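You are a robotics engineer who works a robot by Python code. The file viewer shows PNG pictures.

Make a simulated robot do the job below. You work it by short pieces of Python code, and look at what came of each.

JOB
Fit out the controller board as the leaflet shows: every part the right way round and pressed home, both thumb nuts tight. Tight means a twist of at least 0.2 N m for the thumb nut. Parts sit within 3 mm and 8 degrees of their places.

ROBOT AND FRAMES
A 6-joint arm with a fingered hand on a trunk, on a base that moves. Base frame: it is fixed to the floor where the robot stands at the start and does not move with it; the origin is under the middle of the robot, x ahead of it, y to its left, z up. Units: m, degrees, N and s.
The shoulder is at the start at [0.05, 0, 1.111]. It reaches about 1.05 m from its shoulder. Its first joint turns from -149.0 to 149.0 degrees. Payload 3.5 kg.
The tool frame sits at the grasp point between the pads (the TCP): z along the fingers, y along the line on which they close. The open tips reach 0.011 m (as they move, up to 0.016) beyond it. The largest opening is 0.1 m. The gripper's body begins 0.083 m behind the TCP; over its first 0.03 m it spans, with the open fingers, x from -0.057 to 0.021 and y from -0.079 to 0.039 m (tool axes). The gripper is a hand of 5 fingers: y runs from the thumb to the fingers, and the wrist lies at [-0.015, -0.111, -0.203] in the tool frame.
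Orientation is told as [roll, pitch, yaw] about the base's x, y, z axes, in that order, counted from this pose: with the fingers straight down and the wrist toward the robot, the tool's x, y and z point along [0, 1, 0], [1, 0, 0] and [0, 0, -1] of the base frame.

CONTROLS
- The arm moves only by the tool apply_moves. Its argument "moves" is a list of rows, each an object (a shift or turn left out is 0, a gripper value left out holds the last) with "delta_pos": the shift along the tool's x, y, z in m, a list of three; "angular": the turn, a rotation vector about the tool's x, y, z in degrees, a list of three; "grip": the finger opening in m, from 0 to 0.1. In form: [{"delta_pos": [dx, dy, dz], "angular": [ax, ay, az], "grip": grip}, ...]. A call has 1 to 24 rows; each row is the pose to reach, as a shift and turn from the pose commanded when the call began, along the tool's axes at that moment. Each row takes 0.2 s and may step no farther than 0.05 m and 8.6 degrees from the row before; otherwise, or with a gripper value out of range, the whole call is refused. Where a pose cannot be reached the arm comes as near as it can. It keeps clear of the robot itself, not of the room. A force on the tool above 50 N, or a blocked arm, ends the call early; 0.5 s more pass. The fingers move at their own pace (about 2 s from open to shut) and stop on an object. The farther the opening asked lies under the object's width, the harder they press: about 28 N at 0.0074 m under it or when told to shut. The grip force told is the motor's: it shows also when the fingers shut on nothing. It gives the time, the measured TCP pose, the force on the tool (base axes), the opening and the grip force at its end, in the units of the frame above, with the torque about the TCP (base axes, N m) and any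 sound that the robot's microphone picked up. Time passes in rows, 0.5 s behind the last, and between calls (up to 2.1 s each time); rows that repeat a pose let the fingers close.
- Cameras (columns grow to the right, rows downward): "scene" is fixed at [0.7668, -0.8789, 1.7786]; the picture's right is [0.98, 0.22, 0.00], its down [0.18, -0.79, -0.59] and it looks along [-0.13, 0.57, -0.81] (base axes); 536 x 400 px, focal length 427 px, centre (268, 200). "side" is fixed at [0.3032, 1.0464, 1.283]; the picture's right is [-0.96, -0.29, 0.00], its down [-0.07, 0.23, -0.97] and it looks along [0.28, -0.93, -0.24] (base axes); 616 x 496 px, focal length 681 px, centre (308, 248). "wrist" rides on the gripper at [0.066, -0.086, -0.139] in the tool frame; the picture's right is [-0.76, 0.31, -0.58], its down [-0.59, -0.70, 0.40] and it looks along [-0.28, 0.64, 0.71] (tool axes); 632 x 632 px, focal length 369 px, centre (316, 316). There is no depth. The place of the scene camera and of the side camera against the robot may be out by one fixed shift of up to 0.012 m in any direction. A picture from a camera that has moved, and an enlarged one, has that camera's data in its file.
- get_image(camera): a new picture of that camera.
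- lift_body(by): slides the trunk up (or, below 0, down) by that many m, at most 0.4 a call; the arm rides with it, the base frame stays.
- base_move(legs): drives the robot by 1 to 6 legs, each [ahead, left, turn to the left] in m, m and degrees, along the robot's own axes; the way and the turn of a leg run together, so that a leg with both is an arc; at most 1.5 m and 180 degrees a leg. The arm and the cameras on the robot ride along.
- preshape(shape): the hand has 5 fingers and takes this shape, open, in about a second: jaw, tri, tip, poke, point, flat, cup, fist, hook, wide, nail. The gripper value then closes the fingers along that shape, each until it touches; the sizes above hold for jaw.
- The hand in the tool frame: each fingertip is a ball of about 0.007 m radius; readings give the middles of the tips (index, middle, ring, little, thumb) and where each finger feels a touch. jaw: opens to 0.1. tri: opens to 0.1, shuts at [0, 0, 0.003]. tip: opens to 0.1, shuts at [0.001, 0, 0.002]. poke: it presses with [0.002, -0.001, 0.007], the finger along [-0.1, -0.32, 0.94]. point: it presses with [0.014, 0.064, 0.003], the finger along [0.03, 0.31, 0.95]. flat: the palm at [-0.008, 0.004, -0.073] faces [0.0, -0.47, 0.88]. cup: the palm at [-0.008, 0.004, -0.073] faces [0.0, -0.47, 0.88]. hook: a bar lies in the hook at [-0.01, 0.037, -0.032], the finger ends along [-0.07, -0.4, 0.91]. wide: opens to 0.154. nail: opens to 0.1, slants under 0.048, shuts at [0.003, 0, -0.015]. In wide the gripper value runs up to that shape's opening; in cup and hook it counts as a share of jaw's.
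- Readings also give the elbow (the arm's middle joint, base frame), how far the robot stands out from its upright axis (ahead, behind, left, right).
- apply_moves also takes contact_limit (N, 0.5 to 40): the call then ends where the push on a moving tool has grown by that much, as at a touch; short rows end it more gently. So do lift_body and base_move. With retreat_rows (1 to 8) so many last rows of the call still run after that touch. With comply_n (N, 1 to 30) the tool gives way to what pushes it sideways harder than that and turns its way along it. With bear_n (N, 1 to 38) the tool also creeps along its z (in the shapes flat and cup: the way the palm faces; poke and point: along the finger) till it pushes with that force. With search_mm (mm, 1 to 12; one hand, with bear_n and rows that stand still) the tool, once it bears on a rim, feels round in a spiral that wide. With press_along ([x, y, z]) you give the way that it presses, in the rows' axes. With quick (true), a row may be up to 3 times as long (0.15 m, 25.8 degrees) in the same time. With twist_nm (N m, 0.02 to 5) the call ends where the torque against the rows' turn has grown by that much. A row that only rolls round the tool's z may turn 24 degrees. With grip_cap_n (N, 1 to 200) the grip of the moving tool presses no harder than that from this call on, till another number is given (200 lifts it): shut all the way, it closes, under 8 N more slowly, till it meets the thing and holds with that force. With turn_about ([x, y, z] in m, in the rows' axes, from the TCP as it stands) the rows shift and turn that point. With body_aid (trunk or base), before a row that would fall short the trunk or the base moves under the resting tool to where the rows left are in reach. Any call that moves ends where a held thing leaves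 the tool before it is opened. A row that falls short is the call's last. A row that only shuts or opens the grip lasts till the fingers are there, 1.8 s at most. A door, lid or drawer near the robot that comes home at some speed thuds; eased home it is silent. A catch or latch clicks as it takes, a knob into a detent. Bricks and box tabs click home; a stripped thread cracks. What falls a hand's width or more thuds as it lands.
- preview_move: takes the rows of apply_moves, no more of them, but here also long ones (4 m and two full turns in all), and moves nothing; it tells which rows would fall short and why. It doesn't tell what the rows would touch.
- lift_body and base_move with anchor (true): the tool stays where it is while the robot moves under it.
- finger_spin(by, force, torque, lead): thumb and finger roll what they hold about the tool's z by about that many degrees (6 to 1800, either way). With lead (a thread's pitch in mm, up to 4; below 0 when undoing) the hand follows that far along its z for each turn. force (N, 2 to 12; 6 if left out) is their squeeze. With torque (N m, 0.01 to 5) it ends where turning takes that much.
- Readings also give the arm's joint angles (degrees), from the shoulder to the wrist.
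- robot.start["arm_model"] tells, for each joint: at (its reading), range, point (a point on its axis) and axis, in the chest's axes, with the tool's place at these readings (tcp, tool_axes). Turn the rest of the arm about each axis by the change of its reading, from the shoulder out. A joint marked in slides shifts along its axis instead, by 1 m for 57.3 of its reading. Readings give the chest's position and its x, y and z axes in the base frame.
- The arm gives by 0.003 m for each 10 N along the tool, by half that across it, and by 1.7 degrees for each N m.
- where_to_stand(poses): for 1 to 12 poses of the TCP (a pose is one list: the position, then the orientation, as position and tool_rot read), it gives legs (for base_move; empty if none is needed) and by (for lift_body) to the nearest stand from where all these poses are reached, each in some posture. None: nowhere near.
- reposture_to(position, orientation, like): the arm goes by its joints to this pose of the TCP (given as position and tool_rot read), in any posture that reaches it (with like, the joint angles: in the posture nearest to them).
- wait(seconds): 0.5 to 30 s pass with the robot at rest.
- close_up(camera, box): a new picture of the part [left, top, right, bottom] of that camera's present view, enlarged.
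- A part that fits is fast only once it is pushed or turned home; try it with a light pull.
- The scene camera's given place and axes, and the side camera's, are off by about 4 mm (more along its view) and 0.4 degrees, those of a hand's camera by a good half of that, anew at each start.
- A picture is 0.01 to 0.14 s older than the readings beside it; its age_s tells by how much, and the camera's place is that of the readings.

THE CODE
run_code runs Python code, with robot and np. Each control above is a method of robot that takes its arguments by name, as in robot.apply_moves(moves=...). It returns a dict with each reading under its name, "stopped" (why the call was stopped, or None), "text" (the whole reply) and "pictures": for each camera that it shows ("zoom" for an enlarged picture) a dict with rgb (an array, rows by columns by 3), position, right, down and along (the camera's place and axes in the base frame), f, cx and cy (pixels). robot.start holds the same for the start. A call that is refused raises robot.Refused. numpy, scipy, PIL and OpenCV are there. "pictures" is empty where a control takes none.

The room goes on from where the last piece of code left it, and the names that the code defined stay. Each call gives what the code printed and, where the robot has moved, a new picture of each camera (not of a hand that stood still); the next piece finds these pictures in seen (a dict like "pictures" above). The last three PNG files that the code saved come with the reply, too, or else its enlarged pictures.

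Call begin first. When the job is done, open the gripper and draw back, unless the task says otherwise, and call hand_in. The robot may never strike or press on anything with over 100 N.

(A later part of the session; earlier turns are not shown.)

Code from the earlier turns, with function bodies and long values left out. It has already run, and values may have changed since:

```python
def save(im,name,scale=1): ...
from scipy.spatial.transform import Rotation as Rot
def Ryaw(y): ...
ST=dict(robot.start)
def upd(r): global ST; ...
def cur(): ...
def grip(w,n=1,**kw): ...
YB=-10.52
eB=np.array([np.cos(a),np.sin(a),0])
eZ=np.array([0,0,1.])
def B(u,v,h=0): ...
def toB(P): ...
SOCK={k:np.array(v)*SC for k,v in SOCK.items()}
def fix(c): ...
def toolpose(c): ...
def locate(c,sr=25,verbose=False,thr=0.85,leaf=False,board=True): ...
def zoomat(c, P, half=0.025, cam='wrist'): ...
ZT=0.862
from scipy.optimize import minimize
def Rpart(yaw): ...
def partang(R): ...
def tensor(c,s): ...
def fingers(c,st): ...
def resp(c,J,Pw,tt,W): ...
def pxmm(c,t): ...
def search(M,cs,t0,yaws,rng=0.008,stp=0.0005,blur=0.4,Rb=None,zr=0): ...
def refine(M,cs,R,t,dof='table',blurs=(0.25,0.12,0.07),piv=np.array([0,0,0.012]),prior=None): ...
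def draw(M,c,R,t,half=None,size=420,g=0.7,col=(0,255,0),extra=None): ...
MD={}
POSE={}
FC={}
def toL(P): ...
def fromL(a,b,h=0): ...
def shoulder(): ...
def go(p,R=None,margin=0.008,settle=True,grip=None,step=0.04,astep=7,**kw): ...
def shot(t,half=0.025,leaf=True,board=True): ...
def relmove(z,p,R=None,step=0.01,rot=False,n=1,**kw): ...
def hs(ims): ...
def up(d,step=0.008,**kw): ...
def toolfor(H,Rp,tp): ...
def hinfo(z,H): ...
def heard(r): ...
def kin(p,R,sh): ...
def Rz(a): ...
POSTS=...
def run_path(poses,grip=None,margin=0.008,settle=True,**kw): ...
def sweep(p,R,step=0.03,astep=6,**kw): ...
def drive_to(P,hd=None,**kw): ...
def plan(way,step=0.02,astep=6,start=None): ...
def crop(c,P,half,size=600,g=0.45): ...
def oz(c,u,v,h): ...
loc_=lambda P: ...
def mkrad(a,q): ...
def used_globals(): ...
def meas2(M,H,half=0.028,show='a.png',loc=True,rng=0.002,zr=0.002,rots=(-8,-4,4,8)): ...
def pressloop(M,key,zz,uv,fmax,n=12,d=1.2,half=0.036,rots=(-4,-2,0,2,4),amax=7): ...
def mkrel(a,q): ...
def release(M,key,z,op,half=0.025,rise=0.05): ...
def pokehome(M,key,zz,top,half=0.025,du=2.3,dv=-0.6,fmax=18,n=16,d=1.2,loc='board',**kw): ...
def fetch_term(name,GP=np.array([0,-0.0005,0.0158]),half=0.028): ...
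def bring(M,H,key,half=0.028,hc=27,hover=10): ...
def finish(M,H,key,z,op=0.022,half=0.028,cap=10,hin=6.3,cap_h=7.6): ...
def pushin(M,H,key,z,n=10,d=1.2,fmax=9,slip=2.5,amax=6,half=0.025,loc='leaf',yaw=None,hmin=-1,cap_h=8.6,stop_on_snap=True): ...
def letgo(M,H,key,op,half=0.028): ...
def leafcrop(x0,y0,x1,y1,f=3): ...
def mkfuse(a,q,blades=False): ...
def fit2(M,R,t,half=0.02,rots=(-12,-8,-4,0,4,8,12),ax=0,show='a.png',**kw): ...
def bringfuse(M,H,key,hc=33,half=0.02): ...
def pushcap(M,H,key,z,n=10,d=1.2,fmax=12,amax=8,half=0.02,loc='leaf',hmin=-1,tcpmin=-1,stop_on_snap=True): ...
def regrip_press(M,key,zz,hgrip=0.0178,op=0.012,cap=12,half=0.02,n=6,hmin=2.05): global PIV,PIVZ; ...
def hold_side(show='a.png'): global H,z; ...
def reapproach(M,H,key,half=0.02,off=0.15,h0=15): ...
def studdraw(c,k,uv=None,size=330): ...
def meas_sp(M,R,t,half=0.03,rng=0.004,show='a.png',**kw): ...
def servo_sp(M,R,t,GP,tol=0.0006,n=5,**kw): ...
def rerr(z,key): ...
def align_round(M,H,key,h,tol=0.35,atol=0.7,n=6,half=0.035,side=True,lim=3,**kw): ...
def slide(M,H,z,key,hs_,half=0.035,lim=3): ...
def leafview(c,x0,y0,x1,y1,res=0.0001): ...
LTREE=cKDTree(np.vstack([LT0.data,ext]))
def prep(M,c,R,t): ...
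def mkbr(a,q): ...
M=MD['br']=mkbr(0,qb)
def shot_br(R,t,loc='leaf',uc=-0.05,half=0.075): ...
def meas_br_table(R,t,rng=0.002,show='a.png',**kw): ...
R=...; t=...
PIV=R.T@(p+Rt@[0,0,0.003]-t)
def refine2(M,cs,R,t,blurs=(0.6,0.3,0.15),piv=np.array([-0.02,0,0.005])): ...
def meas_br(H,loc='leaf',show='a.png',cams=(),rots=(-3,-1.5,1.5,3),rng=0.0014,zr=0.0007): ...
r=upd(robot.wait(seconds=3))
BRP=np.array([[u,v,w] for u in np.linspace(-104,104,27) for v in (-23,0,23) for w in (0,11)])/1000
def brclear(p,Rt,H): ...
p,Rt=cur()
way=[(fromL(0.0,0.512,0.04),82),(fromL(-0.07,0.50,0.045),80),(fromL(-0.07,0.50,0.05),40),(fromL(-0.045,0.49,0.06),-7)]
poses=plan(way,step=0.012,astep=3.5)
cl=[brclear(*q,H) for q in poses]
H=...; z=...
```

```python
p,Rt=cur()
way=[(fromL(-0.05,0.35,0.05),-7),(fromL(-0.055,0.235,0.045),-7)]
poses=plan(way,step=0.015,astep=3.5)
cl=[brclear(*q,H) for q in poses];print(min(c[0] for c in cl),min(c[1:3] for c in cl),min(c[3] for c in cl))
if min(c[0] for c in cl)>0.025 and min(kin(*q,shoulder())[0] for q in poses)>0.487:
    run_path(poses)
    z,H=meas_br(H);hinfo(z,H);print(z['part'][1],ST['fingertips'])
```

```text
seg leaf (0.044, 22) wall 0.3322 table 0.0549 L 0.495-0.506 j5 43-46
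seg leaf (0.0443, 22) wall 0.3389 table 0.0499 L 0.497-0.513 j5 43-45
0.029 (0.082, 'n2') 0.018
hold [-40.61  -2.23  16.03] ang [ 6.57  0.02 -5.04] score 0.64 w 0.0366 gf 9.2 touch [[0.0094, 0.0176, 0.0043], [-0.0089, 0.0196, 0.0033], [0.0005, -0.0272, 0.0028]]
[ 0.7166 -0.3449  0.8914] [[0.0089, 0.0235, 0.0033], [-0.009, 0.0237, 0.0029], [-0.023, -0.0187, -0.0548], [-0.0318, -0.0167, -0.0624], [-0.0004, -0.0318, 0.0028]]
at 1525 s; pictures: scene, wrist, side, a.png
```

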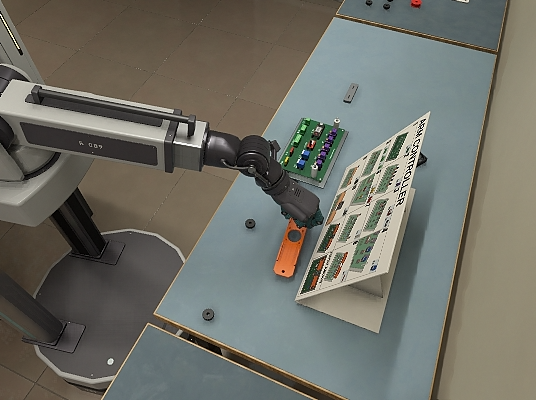

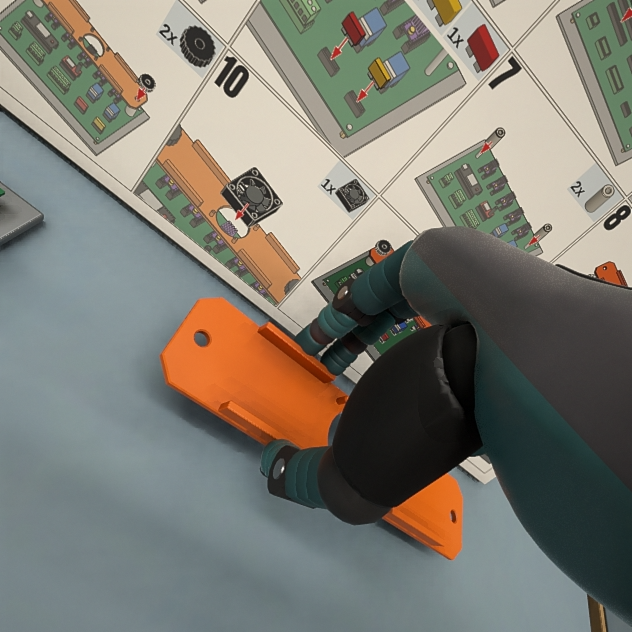

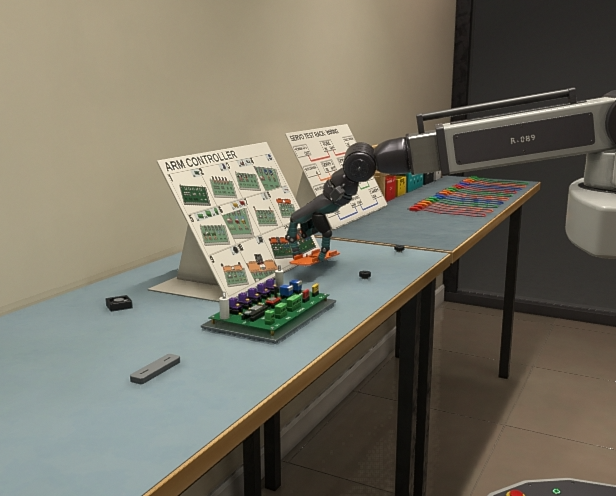

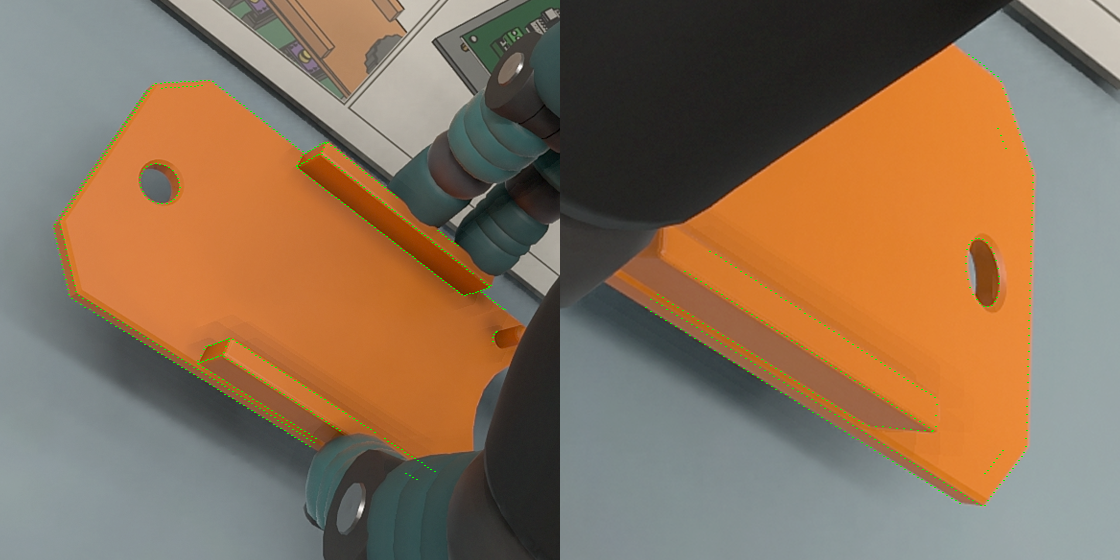

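```python
p,Rt=cur();Rp=Rpart(YB);pt,Rn=toolfor(H,Rp,B(0,38,62));print(pt,kin(pt,Rn,shoulder()))
p1=np.array([p[0]-0.003,p[1],pt[2]])
go(p1,Rn,step=0.008,astep=1.5)
poses=plan([(pt,None)],step=0.015)
cl=[brclear(*q,H) for q in poses];print(min(c[0] for c in cl),min(c[1:3] for c in cl),min(c[3] for c in cl))
z,H=meas_br(H);hinfo(z,H);print(z['part'][1],toB(z['part'][1]))
if min(c[0] for c in cl)>0.025 and min(c[1] for c in cl)>0.008 and abs(partang(z['part'][0])[0])<2:
    run_path(poses)
    z,H=meas_br(H,cams=('side','scene'));hinfo(z,H)
    def brerr(z):
        Rn,tn=z['part'];a=toB(tn+Rn@[-0.094,0,0])-[*SOCK['S1'],0];b=toB(tn+Rn@[0.094,0,0])-[*SOCK['S2'],0];an=Rot.from_matrix(Rpart(YB).T@Rn).as_rotvec(degrees=True)
        print('S1',a.round(2),'S2',b.round(2),'ang',an.round(2),'score',round(z['score'],3),'n',z['n'],'F',ST.get('mean force',ST['wrist_force']),'w',ST['width'],'gf',ST['grasp_force']);return a,b,an
    brerr(z)
```

```text
[ 0.7589 -0.0081  0.9556] (np.float64(0.6752114875545099), np.float64(67.8971317884903))
seg leaf (0.0714, 22) wall 0.3466 table 0.0983 L 0.522-0.675 j5 56-68
0.07 (0.014, 'S1') 0.082
hold [-40.62  -3.04  15.68] ang [ -0.84  -0.13 -11.3 ] score 0.647 w 0.0369 gf 9.0 touch [[0.0091, 0.0185, 0.0043], [-0.0085, 0.0188, 0.0037], [0.0009, -0.0272, 0.003]]
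[ 0.7082 -0.3442  0.9453] [297.6574  53.3252  63.0621]
hold [-40.6   -2.77  15.38] ang [ -0.36   0.25 -10.6 ] score 0.628 w 0.0369 gf 8.8 touch [[0.0092, 0.0175, 0.0042], [-0.0088, 0.0186, 0.0033], [0.0001, -0.0265, 0.0028]]
S1 [ 0.39  1.7  61.42] S2 [ 0.67  1.44 62.62] ang [-0.25 -0.36 -0.08] score 0.628 n 11 F [0.41, 0.09, -0.34] w 0.0369 gf 8.8
at 1532 s; pictures: scene, wrist, side, a.png, b.png
```

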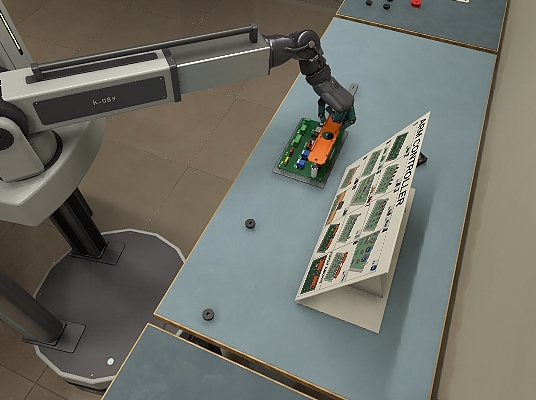

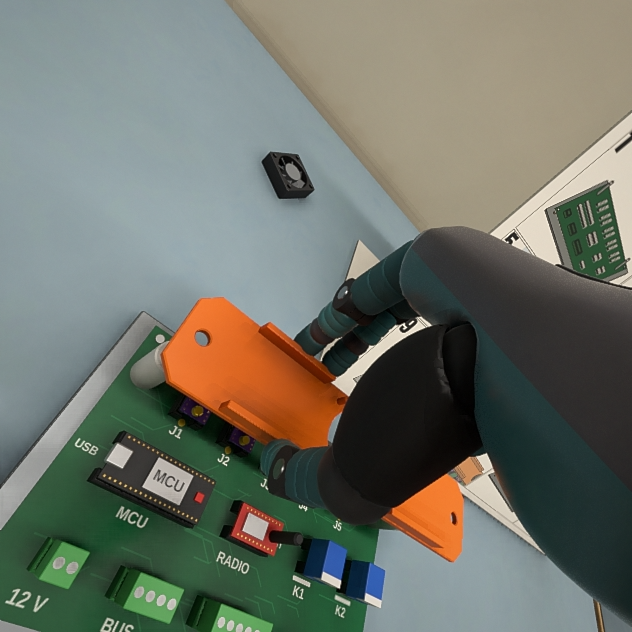

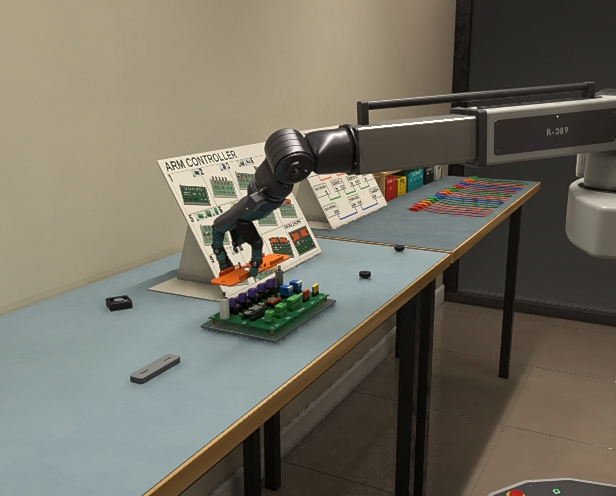

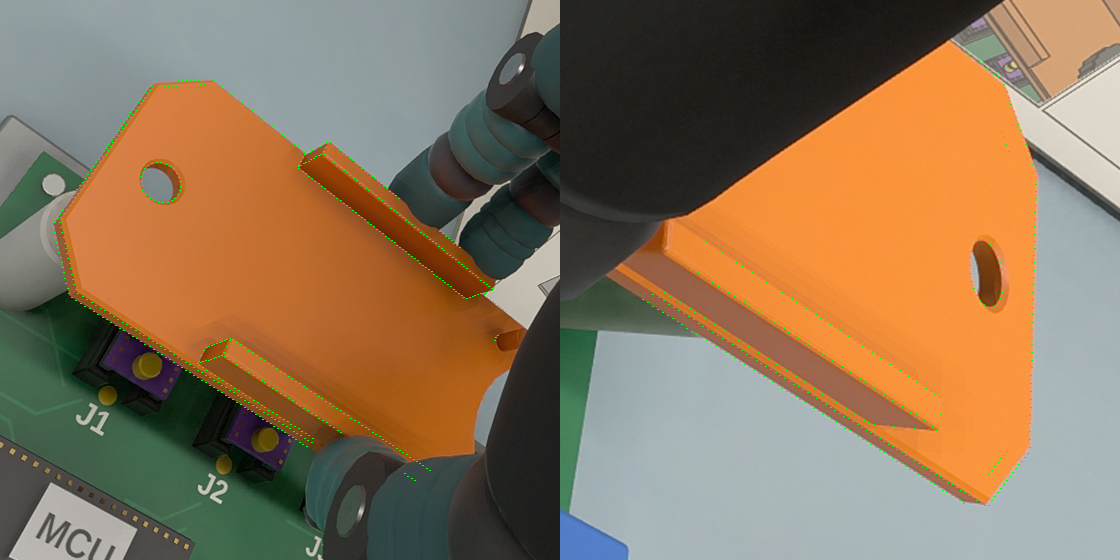

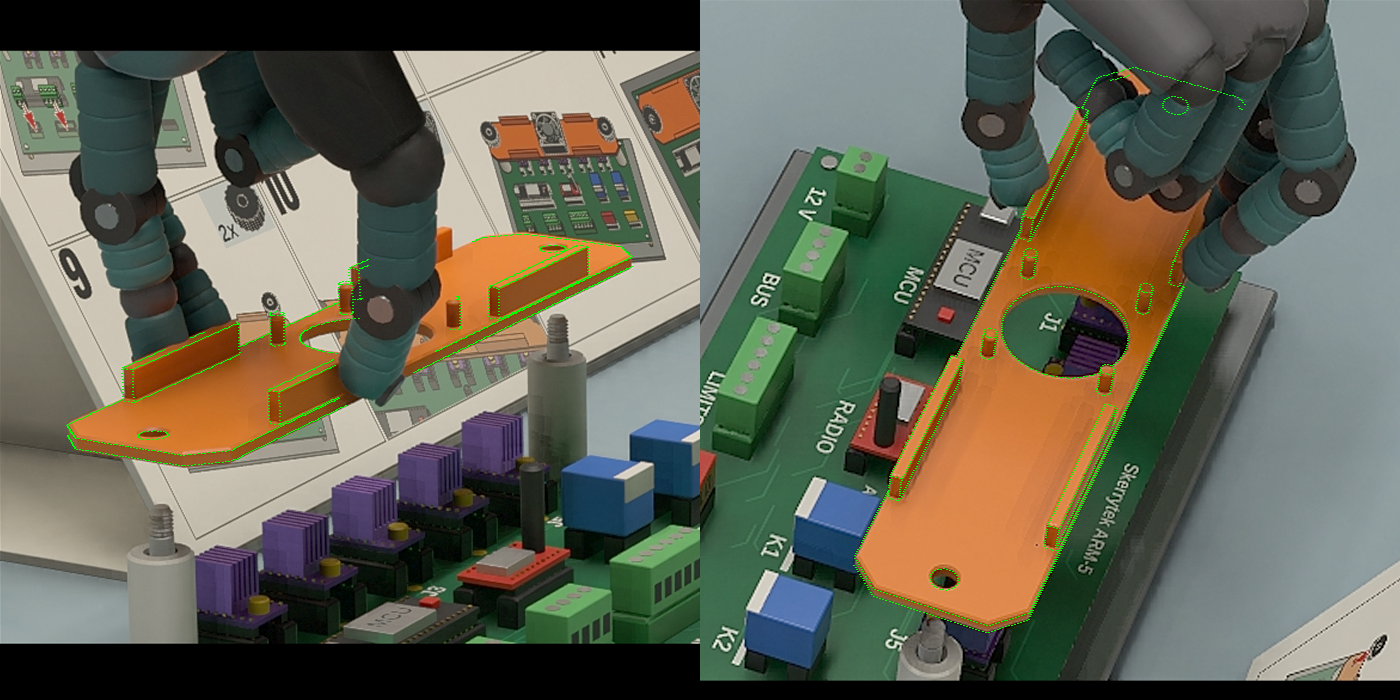

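```python
def align_br(z,H,h,tol=0.5,n=5):
    for i in range(n):
        a,b,an=brerr(z)
        if max(abs(a[:2]).max(),abs(b[:2]).max())<tol and abs(a[2]-h)<1.2 and abs(b[2]-h)<1.2: break
        if i==n-1: print('not converged');break
        rot=abs(an[1])>0.6 or abs(an[2])>0.2 or abs(an[0])>1.5
        p,Rn=toolfor(H,Rpart(YB) if rot else z['part'][0],B(0,37.9,h));r=relmove(z,p,Rn,rot=rot,contact_limit=3,step=0.004)
        z,H=meas_br(H,cams=('side','scene'),rots=(-1,1))
        if r['stopped']: brerr(z);break
    return z,H
z,H=align_br(z,H,54,tol=0.7)
z,H=align_br(z,H,50,tol=0.6)
```

```text
S1 [ 0.39  1.7  61.42] S2 [ 0.67  1.44 62.62] ang [-0.25 -0.36 -0.08] score 0.628 n 11 F [0.41, 0.09, -0.34] w 0.0369 gf 8.8
S1 [ 0.76 -2.18 53.78] S2 [ 1.05 -2.39 54.41] ang [-0.21 -0.19 -0.06] score 0.63 n 9 F [0.5, 0.8, -0.1] w 0.0374 gf 8.9
S1 [ 0.11  0.42 54.45] S2 [ 0.33  0.4  49.75] ang [-0.12  1.43 -0.  ] score 0.629 n 8 F [0.0, 0.3, -0.3] w 0.0376 gf 9.6
S1 [-1.02 -0.15 53.95] S2 [-0.74 -0.08 53.43] ang [-0.02  0.16  0.02] score 0.625 n 9 F [-0.1, 0.1, -0.5] w 0.0376 gf 9.3
S1 [ 0.53 -0.7  54.02] S2 [ 0.81 -0.63 53.91] ang [0.07 0.03 0.02] score 0.631 n 8 F [-1.1, 0.0, -0.5] w 0.0376 gf 8.8
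not converged
S1 [ 0.53 -0.7  54.02] S2 [ 0.81 -0.63 53.91] ang [0.07 0.03 0.02] score 0.631 n 8 F [-1.1, 0.0, -0.5] w 0.0376 gf 8.8
S1 [-0.87  0.03 50.2 ] S2 [-0.59  0.13 49.6 ] ang [0.1  0.18 0.03] score 0.624 n 8 F [-0.1, -0.1, -1.0] w 0.0376 gf 9.0
S1 [-0.01 -0.2  51.63] S2 [ 0.25  0.68 48.96] ang [0.53 0.81 0.26] score 0.628 n 8 F [-0.1, 0.7, -0.6] w 0.0389 gf 8.9
S1 [-0.    0.4  49.61] S2 [ 0.28  0.09 49.44] ang [ 0.05  0.05 -0.09] score 0.622 n 8 F [-0.1, 0.3, -0.2] w 0.0389 gf 9.4
at 1537 s; pictures: scene, wrist, side, a.png, b.png
```

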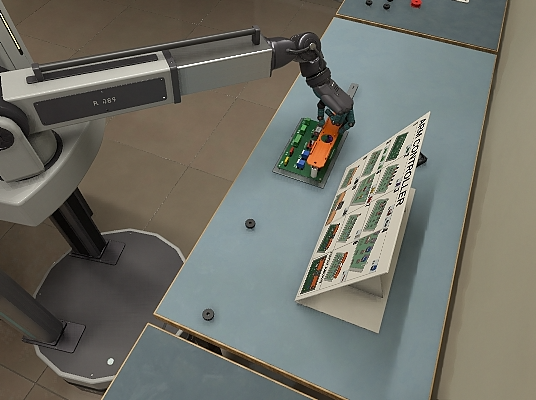

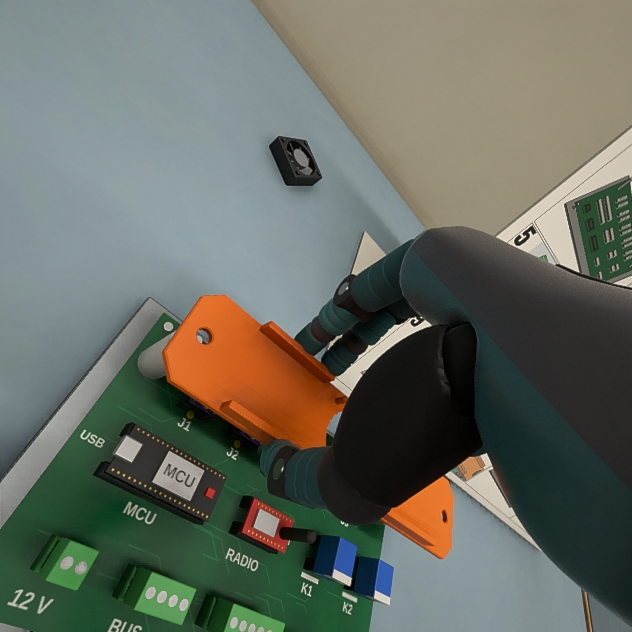

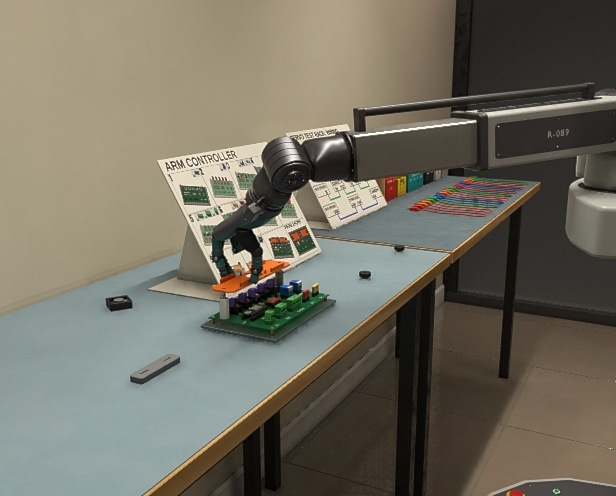

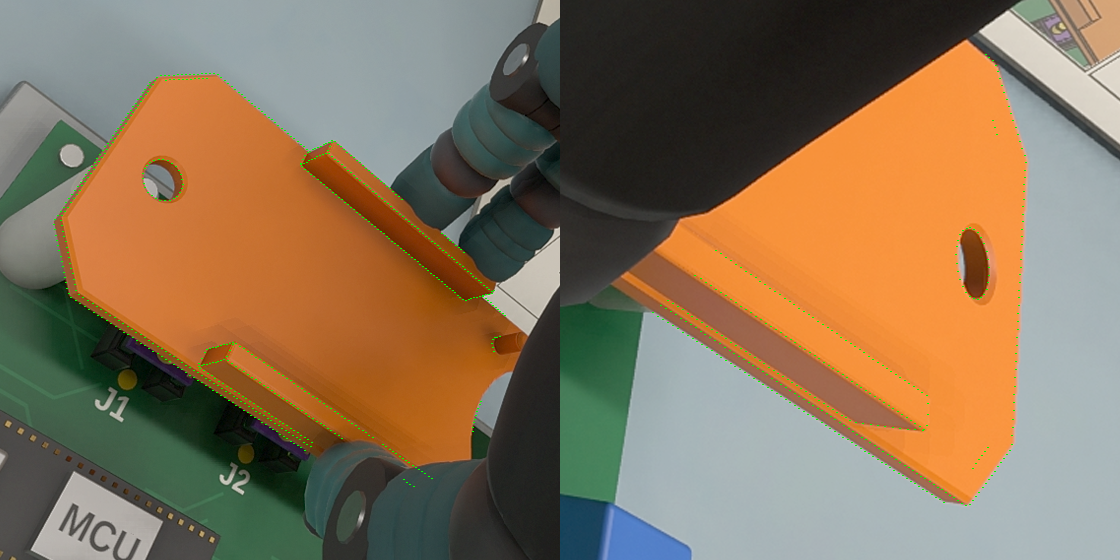

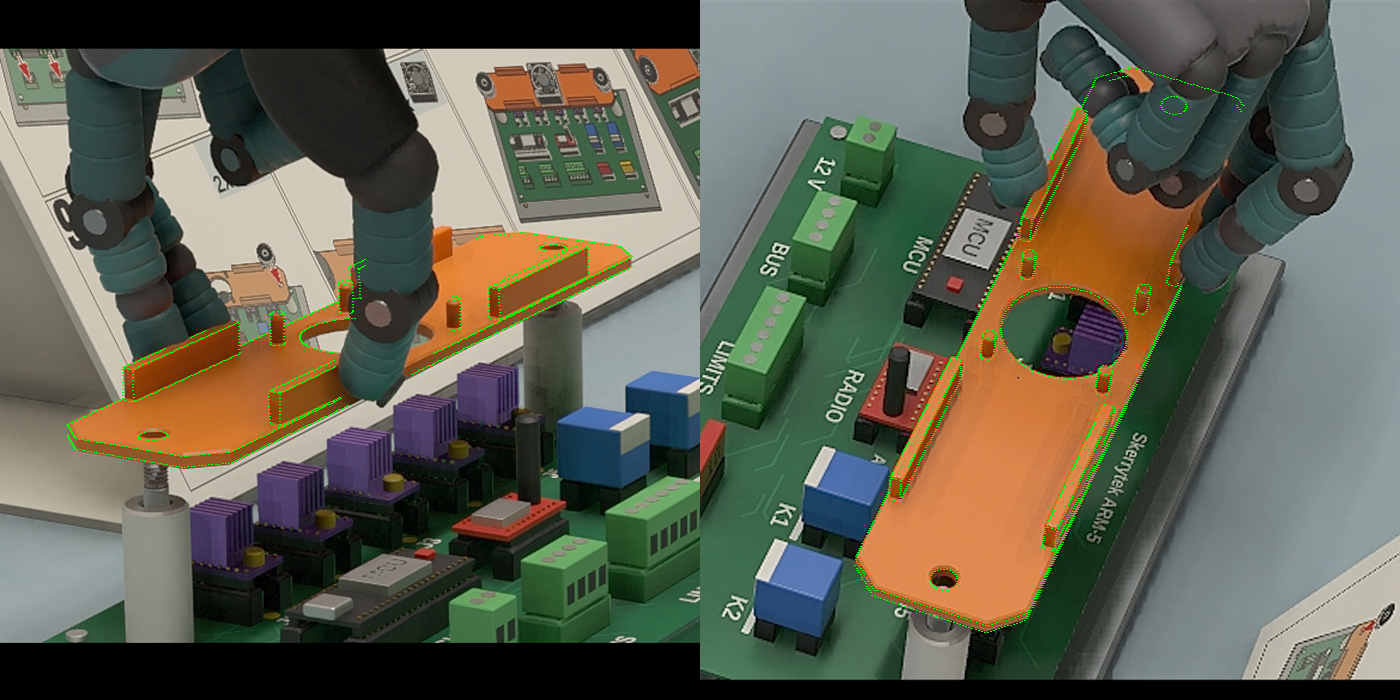

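```python
p,Rt=toolpose(z)
r=relmove(z,p-eZ*0.006-eB*0.0002,step=0.0012,contact_limit=2.5,n=2)
z,H=meas_br(H,cams=('side','scene'),rots=(-1.5,1.5));a,b,an=brerr(z);hinfo(z,H)
```

```text
S1 [-0.35  0.44 42.72] S2 [-0.07  0.3  42.19] ang [ 0.13  0.16 -0.04] score 0.619 n 8 F [0.39, 0.0, -0.65] w 0.0395 gf 9.6
hold [-39.76  -2.63  17.22] ang [  0.16  -0.13 -10.56] score 0.619 w 0.0395 gf 9.6 touch [[0.0086, 0.018, 0.0031], [-0.0095, 0.0192, 0.0034], [0.0005, -0.0271, 0.0031]]
at 1539 s; pictures: scene, wrist, side, a.png, b.png
```

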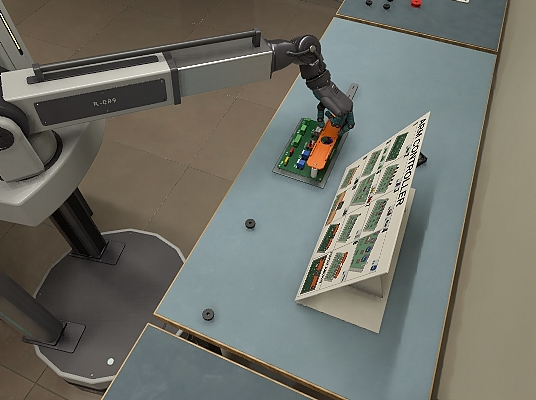

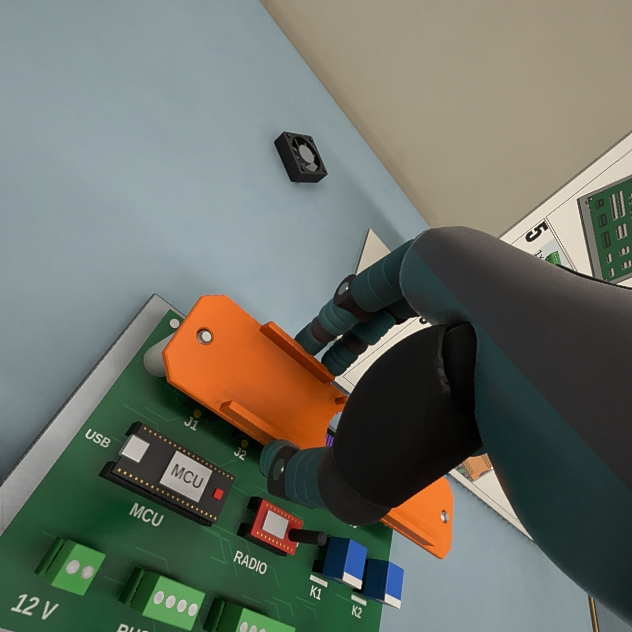

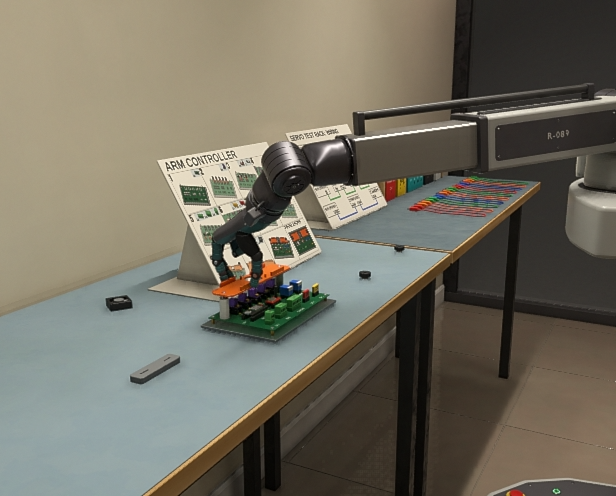

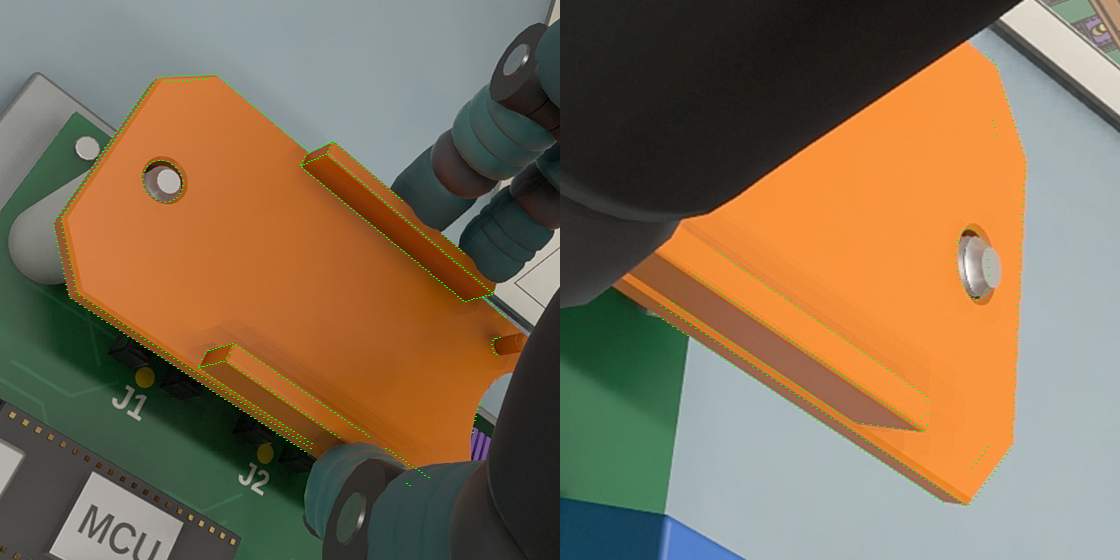

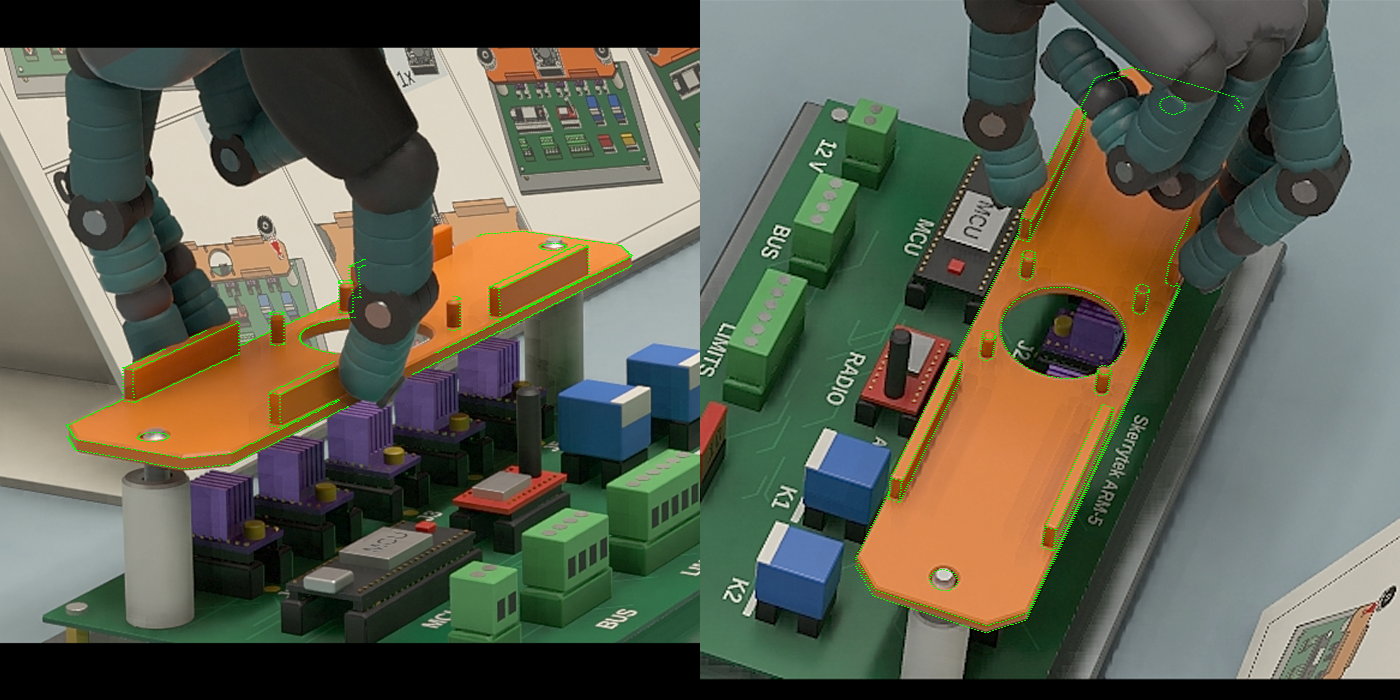

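```python
p,Rt=toolpose(z)
r=relmove(z,p-eZ*0.0075,step=0.0012,contact_limit=3,n=2);print(heard(r))
z,H=meas_br(H,cams=('side','scene'),rots=(-1.5,1.5));a,b,an=brerr(z);hinfo(z,H)
```

```text
STOP stopped in row 8: the force on the tool changed by as much as was asked; the commanded pose now lies on the row's line, as far along as the tool got

S1 [-0.4   0.33 36.4 ] S2 [-0.16  0.39 40.08] ang [-0.1  -1.12  0.02] score 0.613 n 8 F [-1.9, -1.8, 1.6] w 0.0393 gf 10.0
hold [-40.43  -2.67  16.14] ang [ -1.12   0.1  -10.5 ] score 0.613 w 0.0393 gf 10.0 touch [[0.0089, 0.0177, 0.0037], [-0.009, 0.0193, 0.0032], [0.0, -0.0269, 0.0042]]
at 1541 s; pictures: scene, wrist, side, a.png, b.png
```

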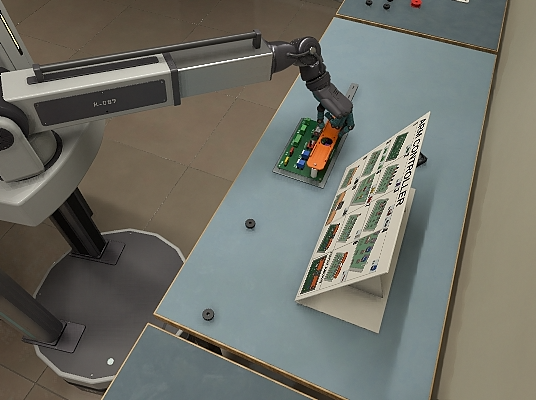

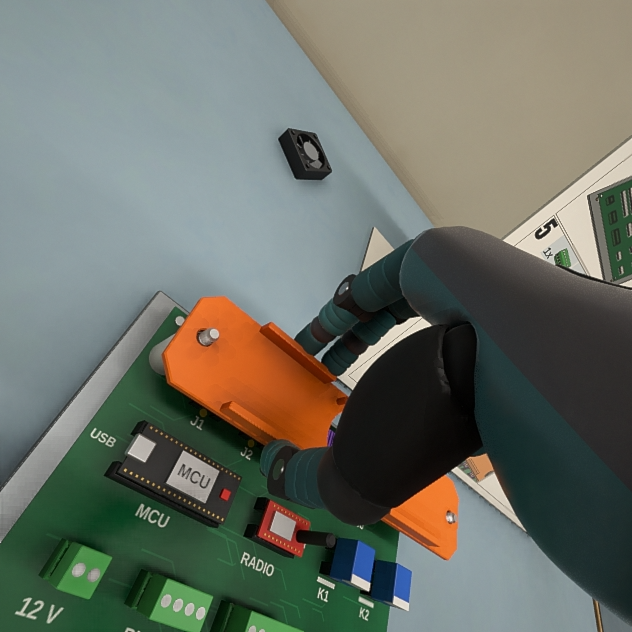

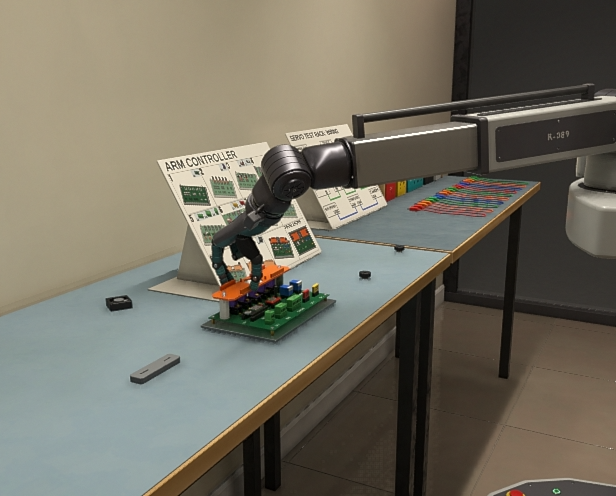

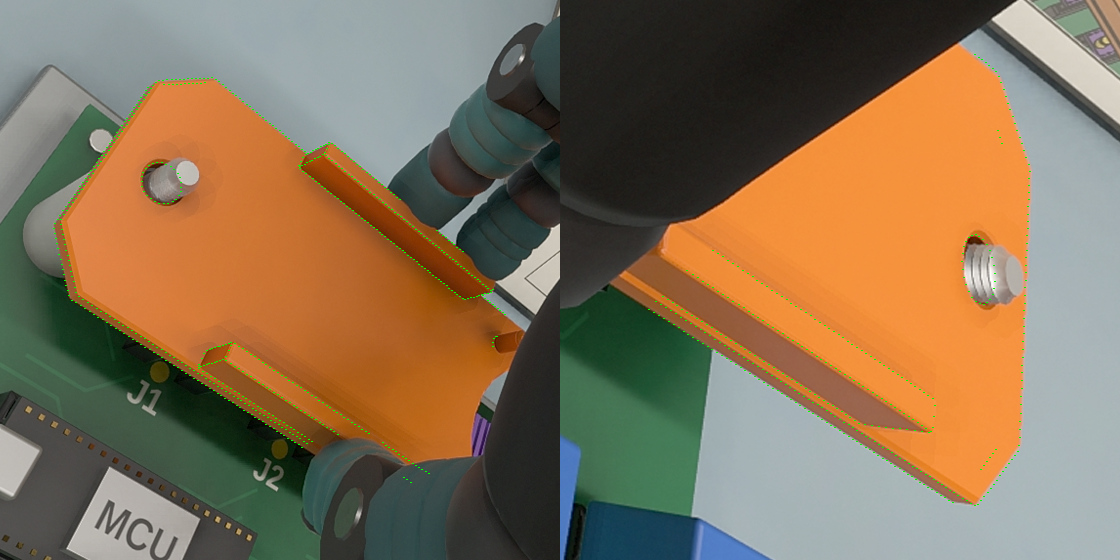

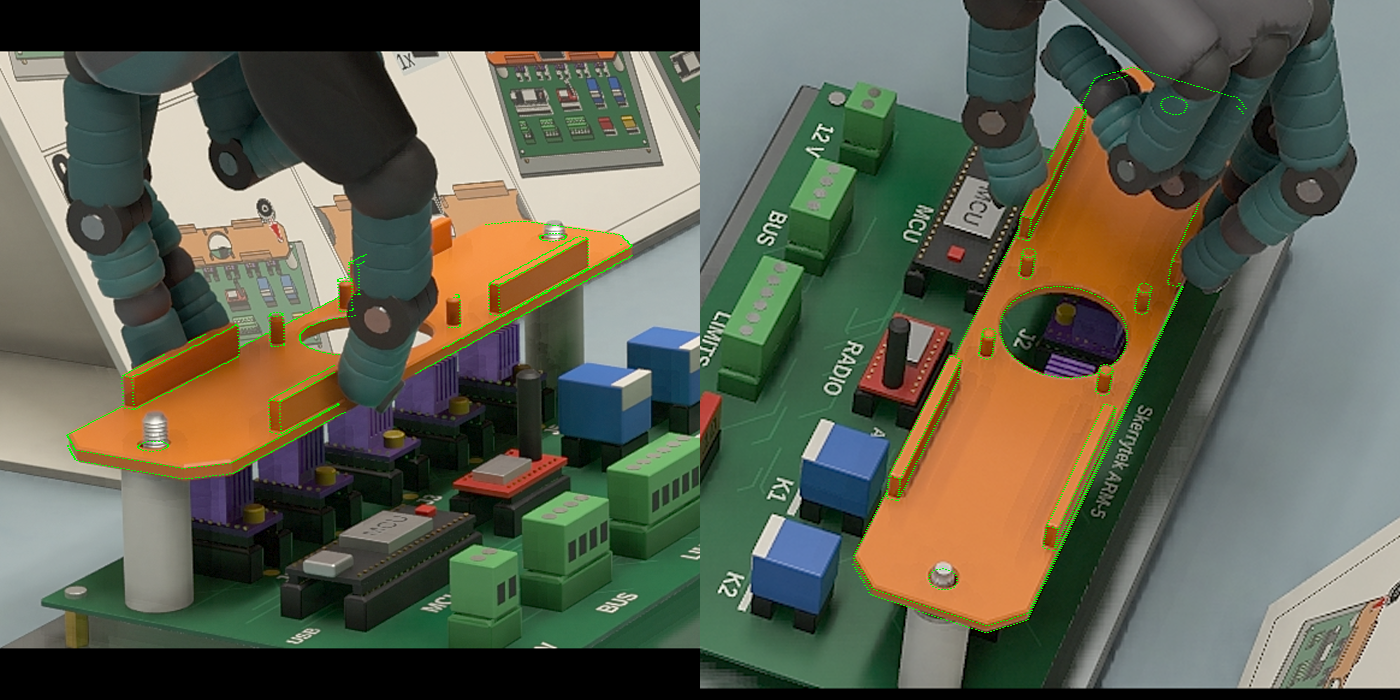

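```python
p,Rt=toolpose(z);pv=B(-94,38,36.4);Rd=Rot.from_rotvec(eB*1.1,degrees=True).as_matrix()
r=relmove(z,pv+Rd@(p-pv)+[-0.0007,-0.0007,0.0002],Rd@Rt,rot=True,contact_limit=3,n=2)
z,H=meas_br(H,cams=('side','scene'),rots=(-1.5,1.5));a,b,an=brerr(z);print(heard(r))
r=grip(0.058,2);print(r['width'],r.get('touch'),heard(r),r['wrist_force'])
r=up(0.014,0.004,contact_limit=3);print(r['stopped'])
if not r['stopped']:
    r=up(0.04,0.01,contact_limit=4);print(r['stopped'])
def br_seat():
    cs=[zoomat(FC[k],B(0,38,38),0.115 if k=='scene' else 0.075,k) for k in ('side','scene')]
    Rn,tn,s=refine2(M0,cs,Rpart(YB),B(0,37.9,36.3));z=dict(part=(Rn,tn),score=s,n=0);brerr(z)
    save(hs([draw(M0,q,Rn,tn,size=700) for q in cs]),'b.png');return Rn,tn
M0=MD['br'];BRPOSE=br_seat()
```

```text
S1 [-0.32  0.17 36.38] S2 [-0.04 -0.21 36.51] ang [ 0.24 -0.04 -0.11] score 0.607 n 8 F [0.27, -0.67, 1.06] w 0.0393 gf 9.1

0.0571 None  [1.4, 1.4, -1.3]
None
None
S1 [-0.44  0.08 36.42] S2 [-0.16 -0.22 36.61] ang [ 0.23 -0.06 -0.09] score 0.64 n 0 F [-0.8, -1.0, 0.3] w 0.0571 gf 0.0
at 1547 s; pictures: scene, wrist, side, a.png, b.png
```

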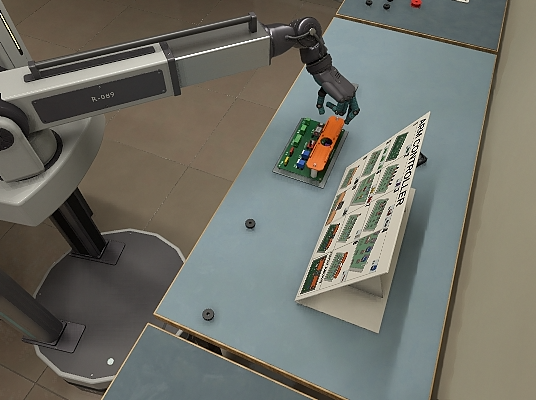

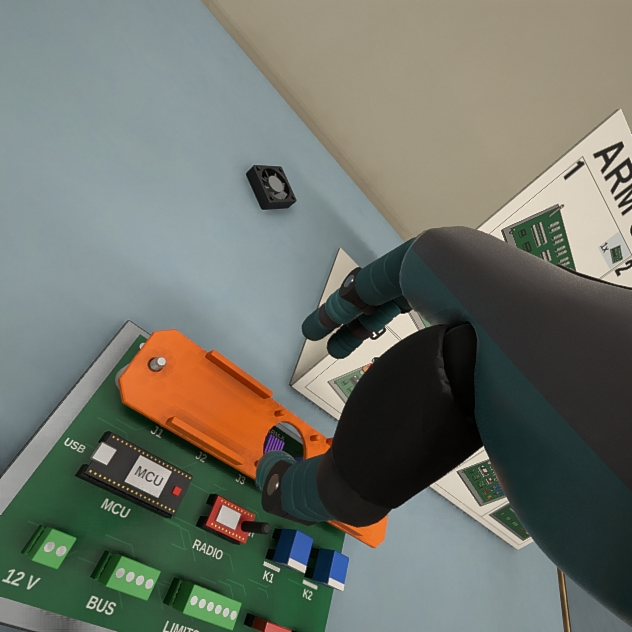

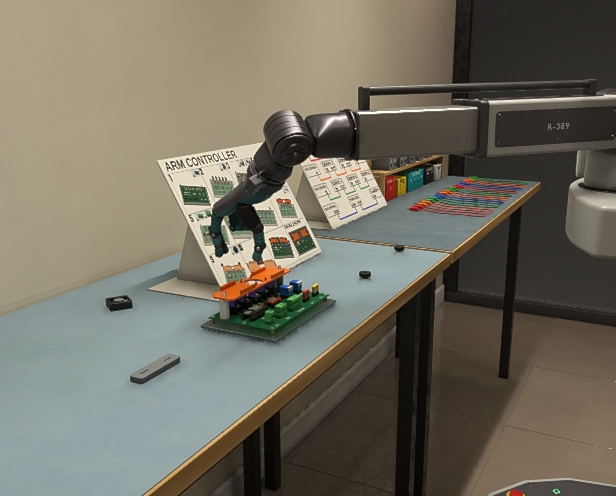

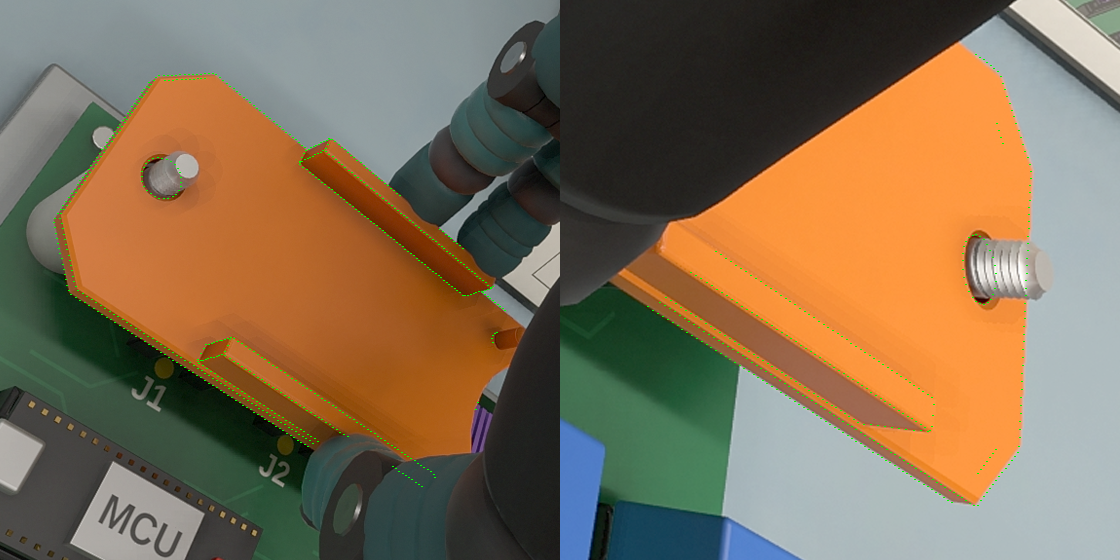

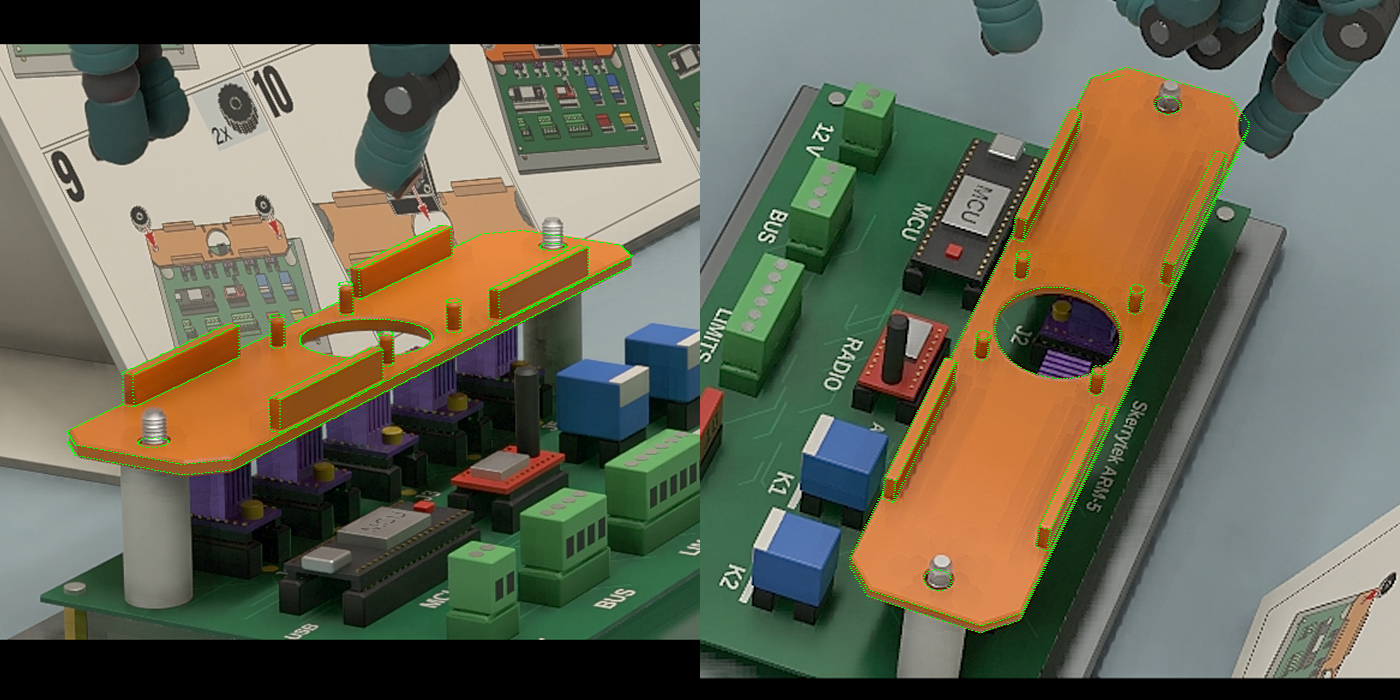

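```python
for k,u in (('br0',-70),('br1',-45),('br2',-18),('br3',18),('br4',45),('br5',70)): POSTS[k]=(B(u,38,0),0.9295,0.026)
p,Rt=cur();go(p+[0,0,0.02],Ryaw(-10))
drive_to((0.035,0.0),0)
r=upd(robot.preshape(shape='tip'));grip(0.04,2);print(ST['fingertips'])
M=MD['nut'];print(POSE['n2'])
R,t=POSE['n2']
sweep(np.array([0.68,0.0,1.0]),Ryaw(-10))
sweep(t+[0,0,0.10],Ryaw(-10))
go(t+[0,0,0.04],Ryaw(-10),step=0.02)
z=shot(t-[0,0,0.006],0.025)
b=search(M,[z],t,np.arange(-10,10,2),0.005,Rb=lambda y:Rz(y)@R);R,t,s=refine(M,[z],b[0][2],b[0][3],'table');print(t,s,z['n'])
save(draw(M,z,R,t,size=600,half=22,g=0.5),'a.png')
```

```text
base [0.0383, 0.0029, 0.7] [-0.7784  0.0422] None tcp [-0.153  -0.438   0.1428] 
[[-0.0002, 0.0265, 0.0045], [-0.0088, -0.0117, -0.0321], [-0.0235, -0.0169, -0.0405], [-0.033, -0.0153, -0.0487], [0.0006, -0.0288, 0.0031]]
(array([[ 0.423 ,  0.9061,  0.    ],
       [-0.9061,  0.423 ,  0.    ],
       [ 0.    ,  0.    ,  1.    ]]), array([ 0.5989, -0.3227,  0.862 ]))
[ 0.6007 -0.3217  0.862 ] 0.47840944655812473 20
at 1562 s; pictures: scene, wrist, side, a.png
```

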